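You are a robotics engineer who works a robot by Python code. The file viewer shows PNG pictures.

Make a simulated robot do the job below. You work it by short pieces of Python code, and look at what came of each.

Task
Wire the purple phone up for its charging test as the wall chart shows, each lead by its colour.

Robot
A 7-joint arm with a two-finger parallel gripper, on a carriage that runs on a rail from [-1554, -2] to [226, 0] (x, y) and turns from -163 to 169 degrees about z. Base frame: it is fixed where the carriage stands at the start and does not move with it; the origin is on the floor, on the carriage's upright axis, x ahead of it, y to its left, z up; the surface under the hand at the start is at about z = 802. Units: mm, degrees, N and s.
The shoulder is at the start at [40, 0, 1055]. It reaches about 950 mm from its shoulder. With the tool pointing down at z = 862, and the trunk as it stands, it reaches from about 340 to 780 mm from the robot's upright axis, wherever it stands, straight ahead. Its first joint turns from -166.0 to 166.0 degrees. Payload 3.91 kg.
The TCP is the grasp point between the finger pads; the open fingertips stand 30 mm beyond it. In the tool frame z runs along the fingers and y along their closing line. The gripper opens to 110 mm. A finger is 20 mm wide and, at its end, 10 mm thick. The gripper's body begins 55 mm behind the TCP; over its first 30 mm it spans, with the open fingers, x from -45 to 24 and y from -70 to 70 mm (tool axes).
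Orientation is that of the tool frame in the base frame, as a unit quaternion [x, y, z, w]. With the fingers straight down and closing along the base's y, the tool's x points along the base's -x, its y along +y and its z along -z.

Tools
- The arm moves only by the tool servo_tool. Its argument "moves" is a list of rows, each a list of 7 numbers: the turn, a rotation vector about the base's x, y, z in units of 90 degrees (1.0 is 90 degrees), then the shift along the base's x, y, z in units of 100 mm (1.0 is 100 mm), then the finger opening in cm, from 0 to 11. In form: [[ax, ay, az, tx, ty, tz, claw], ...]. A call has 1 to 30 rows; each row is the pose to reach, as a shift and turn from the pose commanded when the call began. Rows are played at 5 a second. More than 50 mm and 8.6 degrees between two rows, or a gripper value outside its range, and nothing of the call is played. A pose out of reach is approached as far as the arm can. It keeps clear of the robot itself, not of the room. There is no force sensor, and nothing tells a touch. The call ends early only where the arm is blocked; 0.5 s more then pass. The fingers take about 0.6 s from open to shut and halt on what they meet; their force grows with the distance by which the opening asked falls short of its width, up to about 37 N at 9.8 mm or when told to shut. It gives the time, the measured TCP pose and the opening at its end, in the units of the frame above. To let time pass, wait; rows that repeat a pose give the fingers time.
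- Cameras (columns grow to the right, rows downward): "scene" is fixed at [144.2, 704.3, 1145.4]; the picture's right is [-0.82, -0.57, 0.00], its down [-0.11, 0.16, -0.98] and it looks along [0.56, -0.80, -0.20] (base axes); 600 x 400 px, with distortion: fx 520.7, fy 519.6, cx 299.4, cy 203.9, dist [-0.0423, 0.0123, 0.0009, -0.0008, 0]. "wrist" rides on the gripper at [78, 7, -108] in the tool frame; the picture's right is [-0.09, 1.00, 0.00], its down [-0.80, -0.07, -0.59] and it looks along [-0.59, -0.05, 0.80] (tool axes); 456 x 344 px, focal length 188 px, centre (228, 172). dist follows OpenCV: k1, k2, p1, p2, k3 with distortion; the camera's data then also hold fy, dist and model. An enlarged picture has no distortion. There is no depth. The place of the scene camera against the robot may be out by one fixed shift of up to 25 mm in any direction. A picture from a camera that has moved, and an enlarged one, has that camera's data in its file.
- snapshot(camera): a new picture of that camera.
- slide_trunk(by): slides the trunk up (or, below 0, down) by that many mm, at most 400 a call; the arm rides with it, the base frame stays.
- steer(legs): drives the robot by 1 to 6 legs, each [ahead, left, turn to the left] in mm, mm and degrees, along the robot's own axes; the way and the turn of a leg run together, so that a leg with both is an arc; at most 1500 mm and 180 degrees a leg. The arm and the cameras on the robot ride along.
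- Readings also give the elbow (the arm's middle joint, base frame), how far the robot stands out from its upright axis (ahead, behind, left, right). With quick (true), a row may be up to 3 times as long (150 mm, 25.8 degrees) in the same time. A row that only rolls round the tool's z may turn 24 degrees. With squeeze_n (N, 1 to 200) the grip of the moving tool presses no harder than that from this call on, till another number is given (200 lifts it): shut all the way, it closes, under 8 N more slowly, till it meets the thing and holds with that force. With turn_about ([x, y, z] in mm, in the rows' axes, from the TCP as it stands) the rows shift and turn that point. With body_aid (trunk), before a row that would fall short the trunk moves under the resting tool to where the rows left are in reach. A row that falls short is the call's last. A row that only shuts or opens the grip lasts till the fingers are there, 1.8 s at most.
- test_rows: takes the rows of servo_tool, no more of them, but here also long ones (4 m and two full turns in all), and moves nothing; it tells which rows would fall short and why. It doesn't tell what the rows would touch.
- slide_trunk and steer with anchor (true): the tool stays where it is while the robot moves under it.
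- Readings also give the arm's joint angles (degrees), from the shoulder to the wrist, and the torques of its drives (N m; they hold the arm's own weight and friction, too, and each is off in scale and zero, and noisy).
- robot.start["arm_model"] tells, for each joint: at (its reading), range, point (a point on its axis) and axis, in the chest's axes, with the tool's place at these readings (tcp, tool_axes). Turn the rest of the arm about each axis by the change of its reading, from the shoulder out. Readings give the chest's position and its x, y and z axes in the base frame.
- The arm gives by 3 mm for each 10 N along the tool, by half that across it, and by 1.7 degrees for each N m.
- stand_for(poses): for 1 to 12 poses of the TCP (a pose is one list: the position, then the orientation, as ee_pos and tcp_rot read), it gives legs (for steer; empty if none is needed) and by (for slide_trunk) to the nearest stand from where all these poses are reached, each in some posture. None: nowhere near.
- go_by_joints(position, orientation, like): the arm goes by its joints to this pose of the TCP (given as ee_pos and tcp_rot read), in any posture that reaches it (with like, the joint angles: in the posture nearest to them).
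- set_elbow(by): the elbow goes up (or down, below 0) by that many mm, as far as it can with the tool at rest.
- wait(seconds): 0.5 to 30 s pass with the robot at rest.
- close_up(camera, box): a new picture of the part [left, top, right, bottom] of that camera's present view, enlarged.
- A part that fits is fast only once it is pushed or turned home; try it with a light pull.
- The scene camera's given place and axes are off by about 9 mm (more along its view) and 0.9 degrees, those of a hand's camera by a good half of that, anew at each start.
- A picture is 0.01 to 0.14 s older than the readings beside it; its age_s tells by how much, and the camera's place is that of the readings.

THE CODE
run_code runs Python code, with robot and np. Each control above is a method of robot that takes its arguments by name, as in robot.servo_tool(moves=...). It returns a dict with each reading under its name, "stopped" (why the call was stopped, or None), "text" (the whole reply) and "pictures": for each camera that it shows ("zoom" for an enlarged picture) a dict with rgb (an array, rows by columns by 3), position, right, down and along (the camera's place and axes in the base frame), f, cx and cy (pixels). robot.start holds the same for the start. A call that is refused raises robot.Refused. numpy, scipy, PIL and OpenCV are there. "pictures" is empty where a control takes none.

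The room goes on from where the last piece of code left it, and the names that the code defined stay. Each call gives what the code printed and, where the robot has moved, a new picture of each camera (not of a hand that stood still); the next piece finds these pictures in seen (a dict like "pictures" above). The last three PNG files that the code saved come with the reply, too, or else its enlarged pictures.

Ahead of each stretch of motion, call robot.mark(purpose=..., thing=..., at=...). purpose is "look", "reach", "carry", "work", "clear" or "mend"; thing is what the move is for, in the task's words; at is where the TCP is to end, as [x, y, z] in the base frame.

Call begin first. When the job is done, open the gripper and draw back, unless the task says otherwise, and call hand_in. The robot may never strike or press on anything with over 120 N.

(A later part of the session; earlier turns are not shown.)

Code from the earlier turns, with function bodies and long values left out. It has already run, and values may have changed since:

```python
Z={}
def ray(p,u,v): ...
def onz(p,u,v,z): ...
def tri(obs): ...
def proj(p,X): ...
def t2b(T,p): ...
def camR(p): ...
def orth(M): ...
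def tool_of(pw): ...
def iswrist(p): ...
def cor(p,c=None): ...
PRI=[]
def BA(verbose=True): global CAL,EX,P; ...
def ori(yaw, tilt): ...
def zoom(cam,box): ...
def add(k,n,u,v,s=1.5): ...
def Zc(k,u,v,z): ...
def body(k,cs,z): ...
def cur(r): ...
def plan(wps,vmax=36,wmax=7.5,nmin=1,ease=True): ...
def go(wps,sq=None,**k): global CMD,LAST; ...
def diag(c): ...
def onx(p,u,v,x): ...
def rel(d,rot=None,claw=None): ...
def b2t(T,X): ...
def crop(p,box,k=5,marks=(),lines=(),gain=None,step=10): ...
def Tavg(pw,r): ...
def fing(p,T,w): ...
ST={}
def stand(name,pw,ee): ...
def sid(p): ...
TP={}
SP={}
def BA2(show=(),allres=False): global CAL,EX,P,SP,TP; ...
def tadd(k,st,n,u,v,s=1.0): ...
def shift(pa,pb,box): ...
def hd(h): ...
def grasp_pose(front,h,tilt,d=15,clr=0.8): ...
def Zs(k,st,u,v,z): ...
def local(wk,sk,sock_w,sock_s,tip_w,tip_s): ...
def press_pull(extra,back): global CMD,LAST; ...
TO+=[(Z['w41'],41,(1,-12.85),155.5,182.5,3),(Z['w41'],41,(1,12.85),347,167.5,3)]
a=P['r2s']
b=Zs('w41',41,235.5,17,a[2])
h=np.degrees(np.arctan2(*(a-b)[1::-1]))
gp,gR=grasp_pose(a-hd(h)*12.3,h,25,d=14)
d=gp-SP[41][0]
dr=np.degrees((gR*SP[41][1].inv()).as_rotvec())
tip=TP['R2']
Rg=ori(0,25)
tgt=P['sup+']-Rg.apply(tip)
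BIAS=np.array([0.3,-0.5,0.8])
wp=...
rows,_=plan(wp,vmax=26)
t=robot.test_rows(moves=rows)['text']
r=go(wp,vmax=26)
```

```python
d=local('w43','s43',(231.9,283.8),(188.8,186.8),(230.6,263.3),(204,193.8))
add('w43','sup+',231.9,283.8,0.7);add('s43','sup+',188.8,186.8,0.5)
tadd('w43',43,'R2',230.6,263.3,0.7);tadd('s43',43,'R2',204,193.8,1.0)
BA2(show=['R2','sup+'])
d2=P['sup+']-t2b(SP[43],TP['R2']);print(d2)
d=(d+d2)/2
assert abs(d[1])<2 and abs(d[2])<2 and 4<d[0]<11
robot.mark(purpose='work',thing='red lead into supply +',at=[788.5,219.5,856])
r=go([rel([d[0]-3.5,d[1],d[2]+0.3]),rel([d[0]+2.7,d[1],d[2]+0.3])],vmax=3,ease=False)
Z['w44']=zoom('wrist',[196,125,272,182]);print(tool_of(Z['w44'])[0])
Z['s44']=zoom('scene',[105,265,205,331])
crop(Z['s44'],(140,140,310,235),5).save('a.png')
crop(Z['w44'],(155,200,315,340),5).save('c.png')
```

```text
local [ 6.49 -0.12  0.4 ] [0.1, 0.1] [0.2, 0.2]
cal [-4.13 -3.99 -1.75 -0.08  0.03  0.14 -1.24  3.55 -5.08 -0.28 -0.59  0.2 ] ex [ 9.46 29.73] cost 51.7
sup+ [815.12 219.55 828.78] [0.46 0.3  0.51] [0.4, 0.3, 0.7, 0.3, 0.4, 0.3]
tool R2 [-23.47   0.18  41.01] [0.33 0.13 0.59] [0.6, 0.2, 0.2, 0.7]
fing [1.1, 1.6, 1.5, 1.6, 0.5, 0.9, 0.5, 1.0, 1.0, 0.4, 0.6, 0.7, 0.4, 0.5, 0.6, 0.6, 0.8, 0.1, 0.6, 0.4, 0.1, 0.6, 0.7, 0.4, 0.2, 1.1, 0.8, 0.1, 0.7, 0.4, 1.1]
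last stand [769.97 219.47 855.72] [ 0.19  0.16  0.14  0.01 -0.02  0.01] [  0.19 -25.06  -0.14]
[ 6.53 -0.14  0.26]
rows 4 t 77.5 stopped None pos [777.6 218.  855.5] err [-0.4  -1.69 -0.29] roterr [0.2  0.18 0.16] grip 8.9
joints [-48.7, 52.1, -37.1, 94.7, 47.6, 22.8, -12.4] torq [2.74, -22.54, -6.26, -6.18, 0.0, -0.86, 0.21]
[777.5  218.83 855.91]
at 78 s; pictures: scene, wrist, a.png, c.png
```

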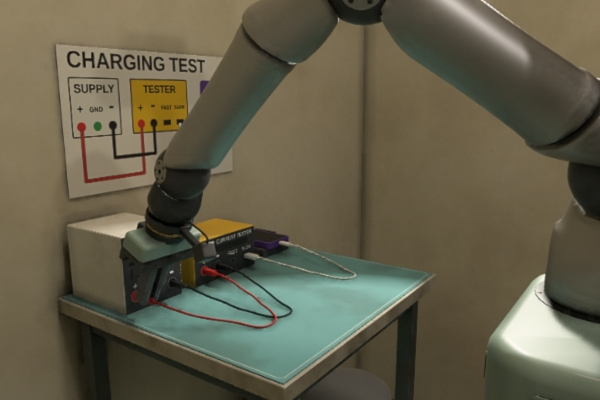

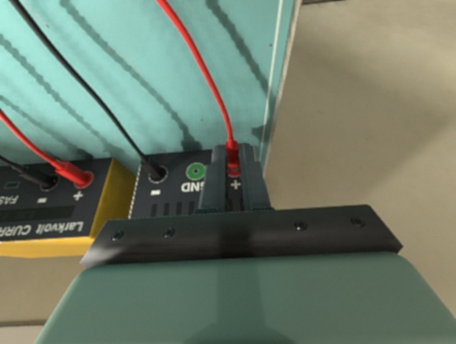

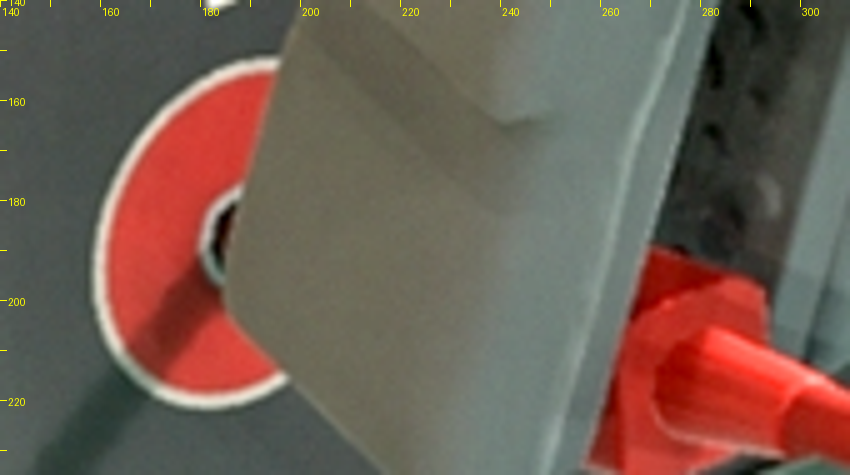

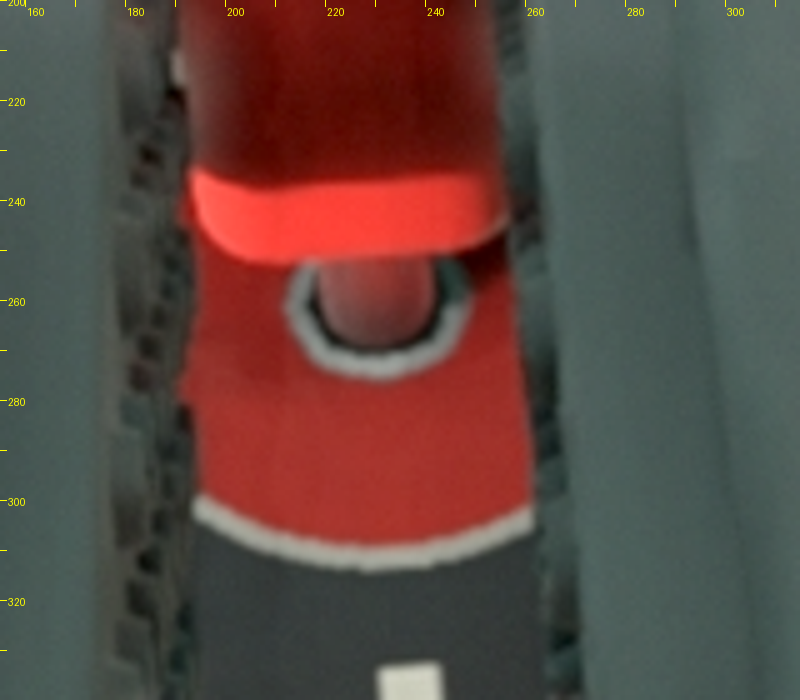

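```python
r=go([rel([18.5,0,0])],vmax=3.5,ease=False)
Z['w45']=zoom('wrist',[196,125,272,182]);print(tool_of(Z['w45'])[0])
Z['s45']=zoom('scene',[105,265,205,331])
print('supply',shift(Z['s44'],Z['s45'],(100,250,170,320)))
crop(Z['s45'],(120,140,290,235),5).save('a.png')
crop(Z['w45'],(155,200,315,340),5).save('c.png')
```

```text
rows 6 t 78.9 stopped None pos [789.6 218.7 856.5] err [-6.9  -0.99  0.71] roterr [0.09 1.1  0.14] grip 8.9
joints [-47.8, 53.9, -37.8, 91.1, 46.6, 25.8, -11.0] torq [5.57, -22.46, -8.09, -11.49, 0.47, -4.17, 0.16]
[789.68 219.4  855.02]
supply (array([ 0.07, -0.44], dtype=float32), 0.89)
at 79 s; pictures: scene, wrist, a.png, c.png
```

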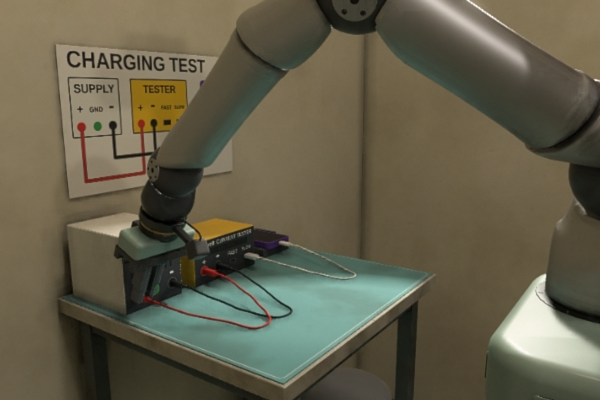

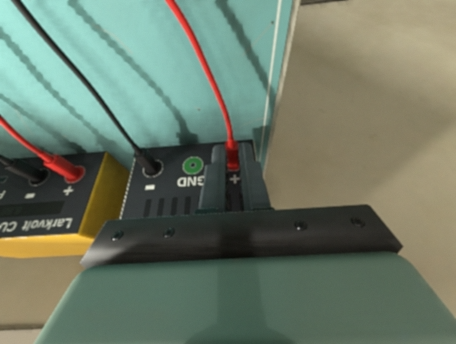

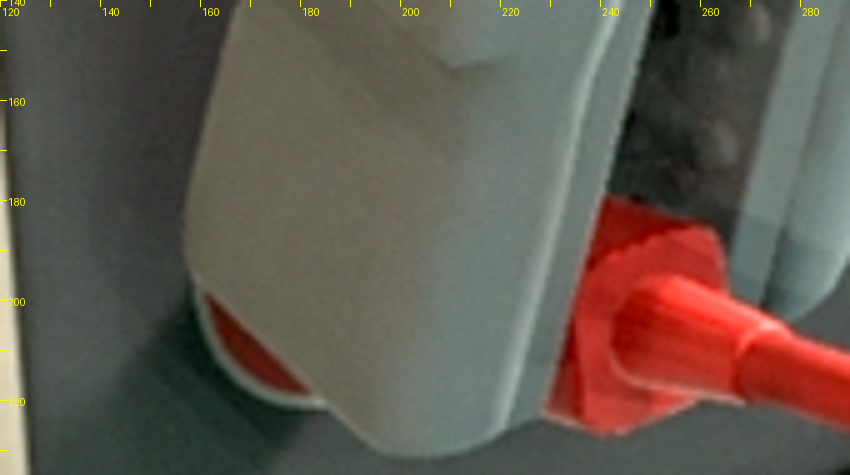

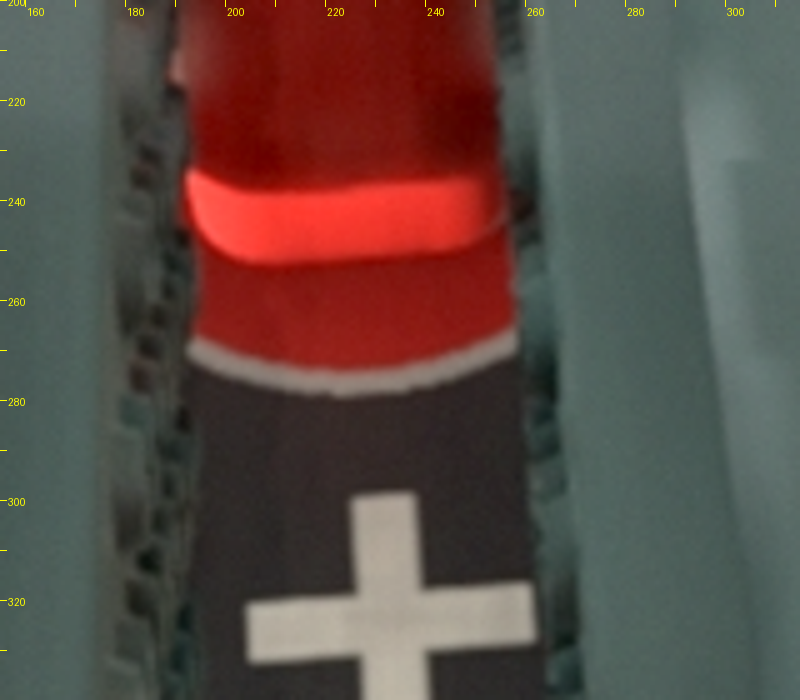

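```python
r=go([rel([-11.2,0,0])],vmax=4,ease=False)
Z['w46']=zoom('wrist',[196,125,272,182])
Z['s46']=zoom('scene',[105,265,205,331])
print('plug',shift(Z['s45'],Z['s46'],(230,178,275,228)),'ring',shift(Z['w45'],Z['w46'],(198,262,255,318)))
crop(Z['w46'],(155,200,315,340),5).save('c.png')
```

```text
rows 3 t 79.7 stopped None pos [788.4 220.  855.4] err [ 3.1   0.31 -0.39] roterr [ 0.31 -0.18  0.19] grip 8.9
joints [-47.8, 53.0, -37.0, 92.7, 47.1, 23.5, -11.9] torq [1.55, -22.95, -5.05, -3.85, -0.07, 0.33, 0.16]
plug (array([0.06, 1.99], dtype=float32), 0.97) ring (array([-0.02,  1.13], dtype=float32), 1.0)
at 80 s; pictures: scene, wrist, c.png
```

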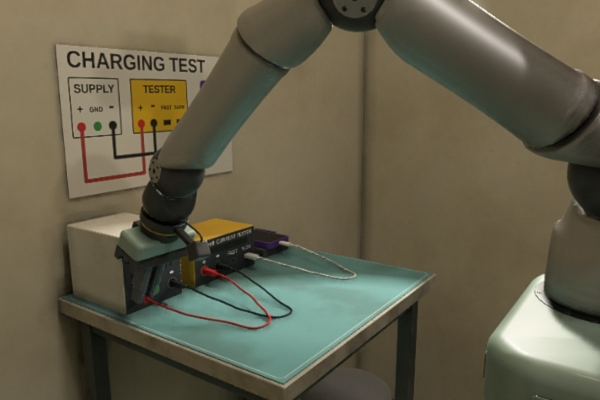

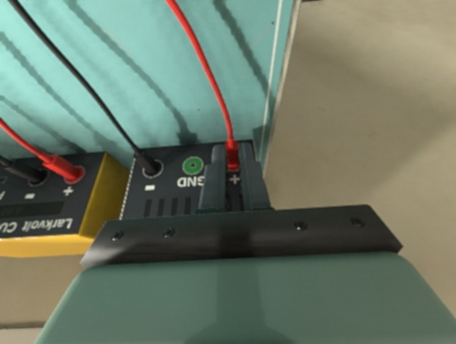

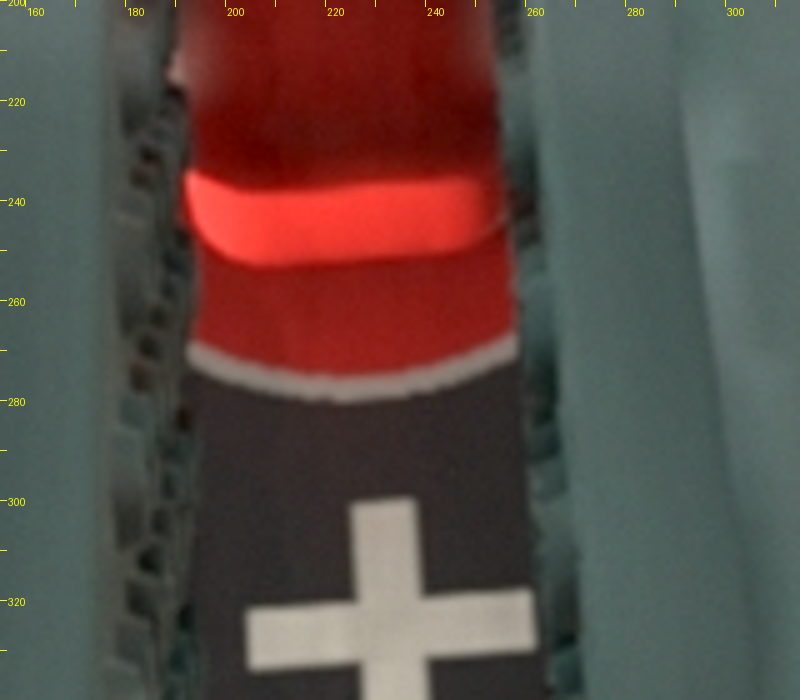

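```python
robot.mark(purpose='clear',thing='red lead, second plug',at=[670,150,1000])
r=go([rel([1.5,0,0],claw=2.6)])
r=go([([768,219.5,890],ori(0,25),3.0),([670,150,1000],ori(0,12),8.0)],vmax=32)
Z['f1']=zoom('scene',[115,255,215,321])
Z['f2']=zoom('scene',[195,225,305,298])
Z['f3']=zoom('wrist',[70,90,330,230])
```

```text
rows 1 t 80.6 stopped None pos [788.1 218.3 855.4] err [ 1.3  -1.39 -0.39] roterr [0.04 0.18 0.36] grip 25.8
joints [-48.0, 53.2, -37.4, 92.4, 46.8, 24.1, -11.5] torq [1.43, -21.55, -4.94, -5.04, 0.04, -0.26, 0.18]
rows 7 t 82.4 stopped None pos [670.1 149.3 998.4] err [ 0.1 -0.7 -1.6] roterr [-0.25 -0.29  0.2 ] grip 79.8
joints [-60.4, 29.9, -53.5, 108.6, 30.7, 44.0, -7.7] torq [2.14, -14.15, -3.55, -6.28, 0.0, 0.04, 0.19]
at 82 s; pictures: scene, wrist, 239_zoom.png, 240_zoom.png, 241_zoom.png
```

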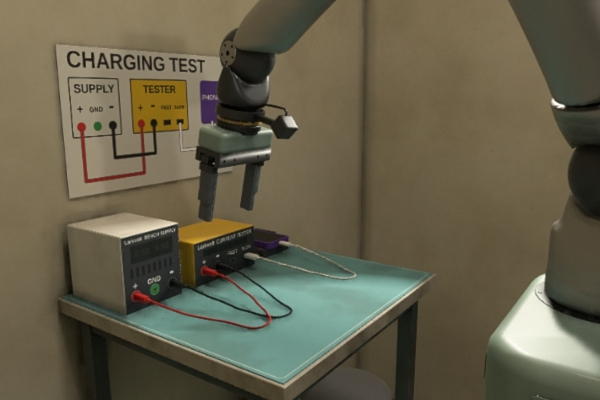

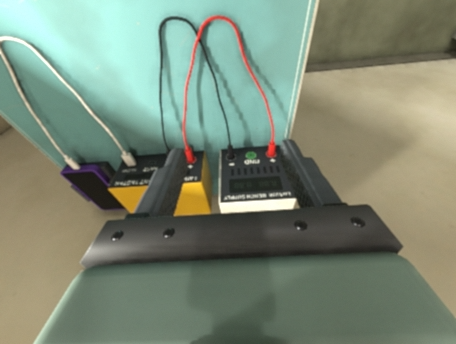

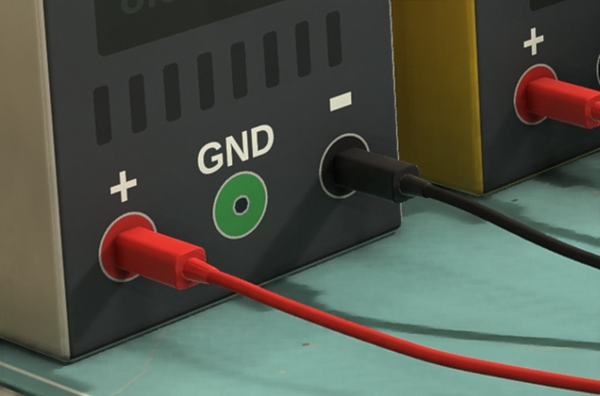

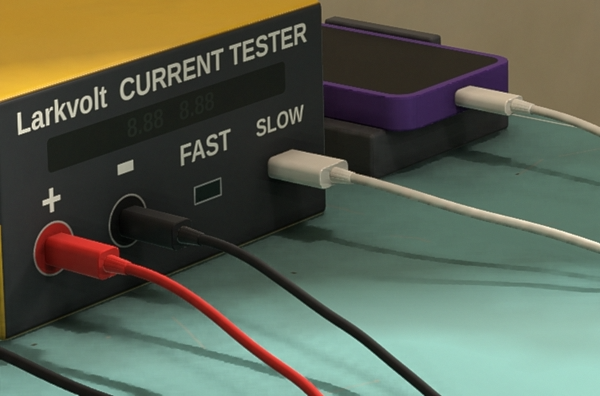

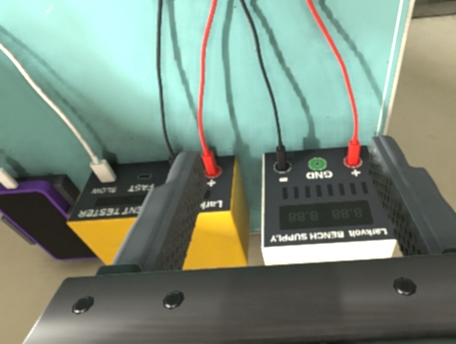

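Request:
hand_in()

```text
Handed in.
```

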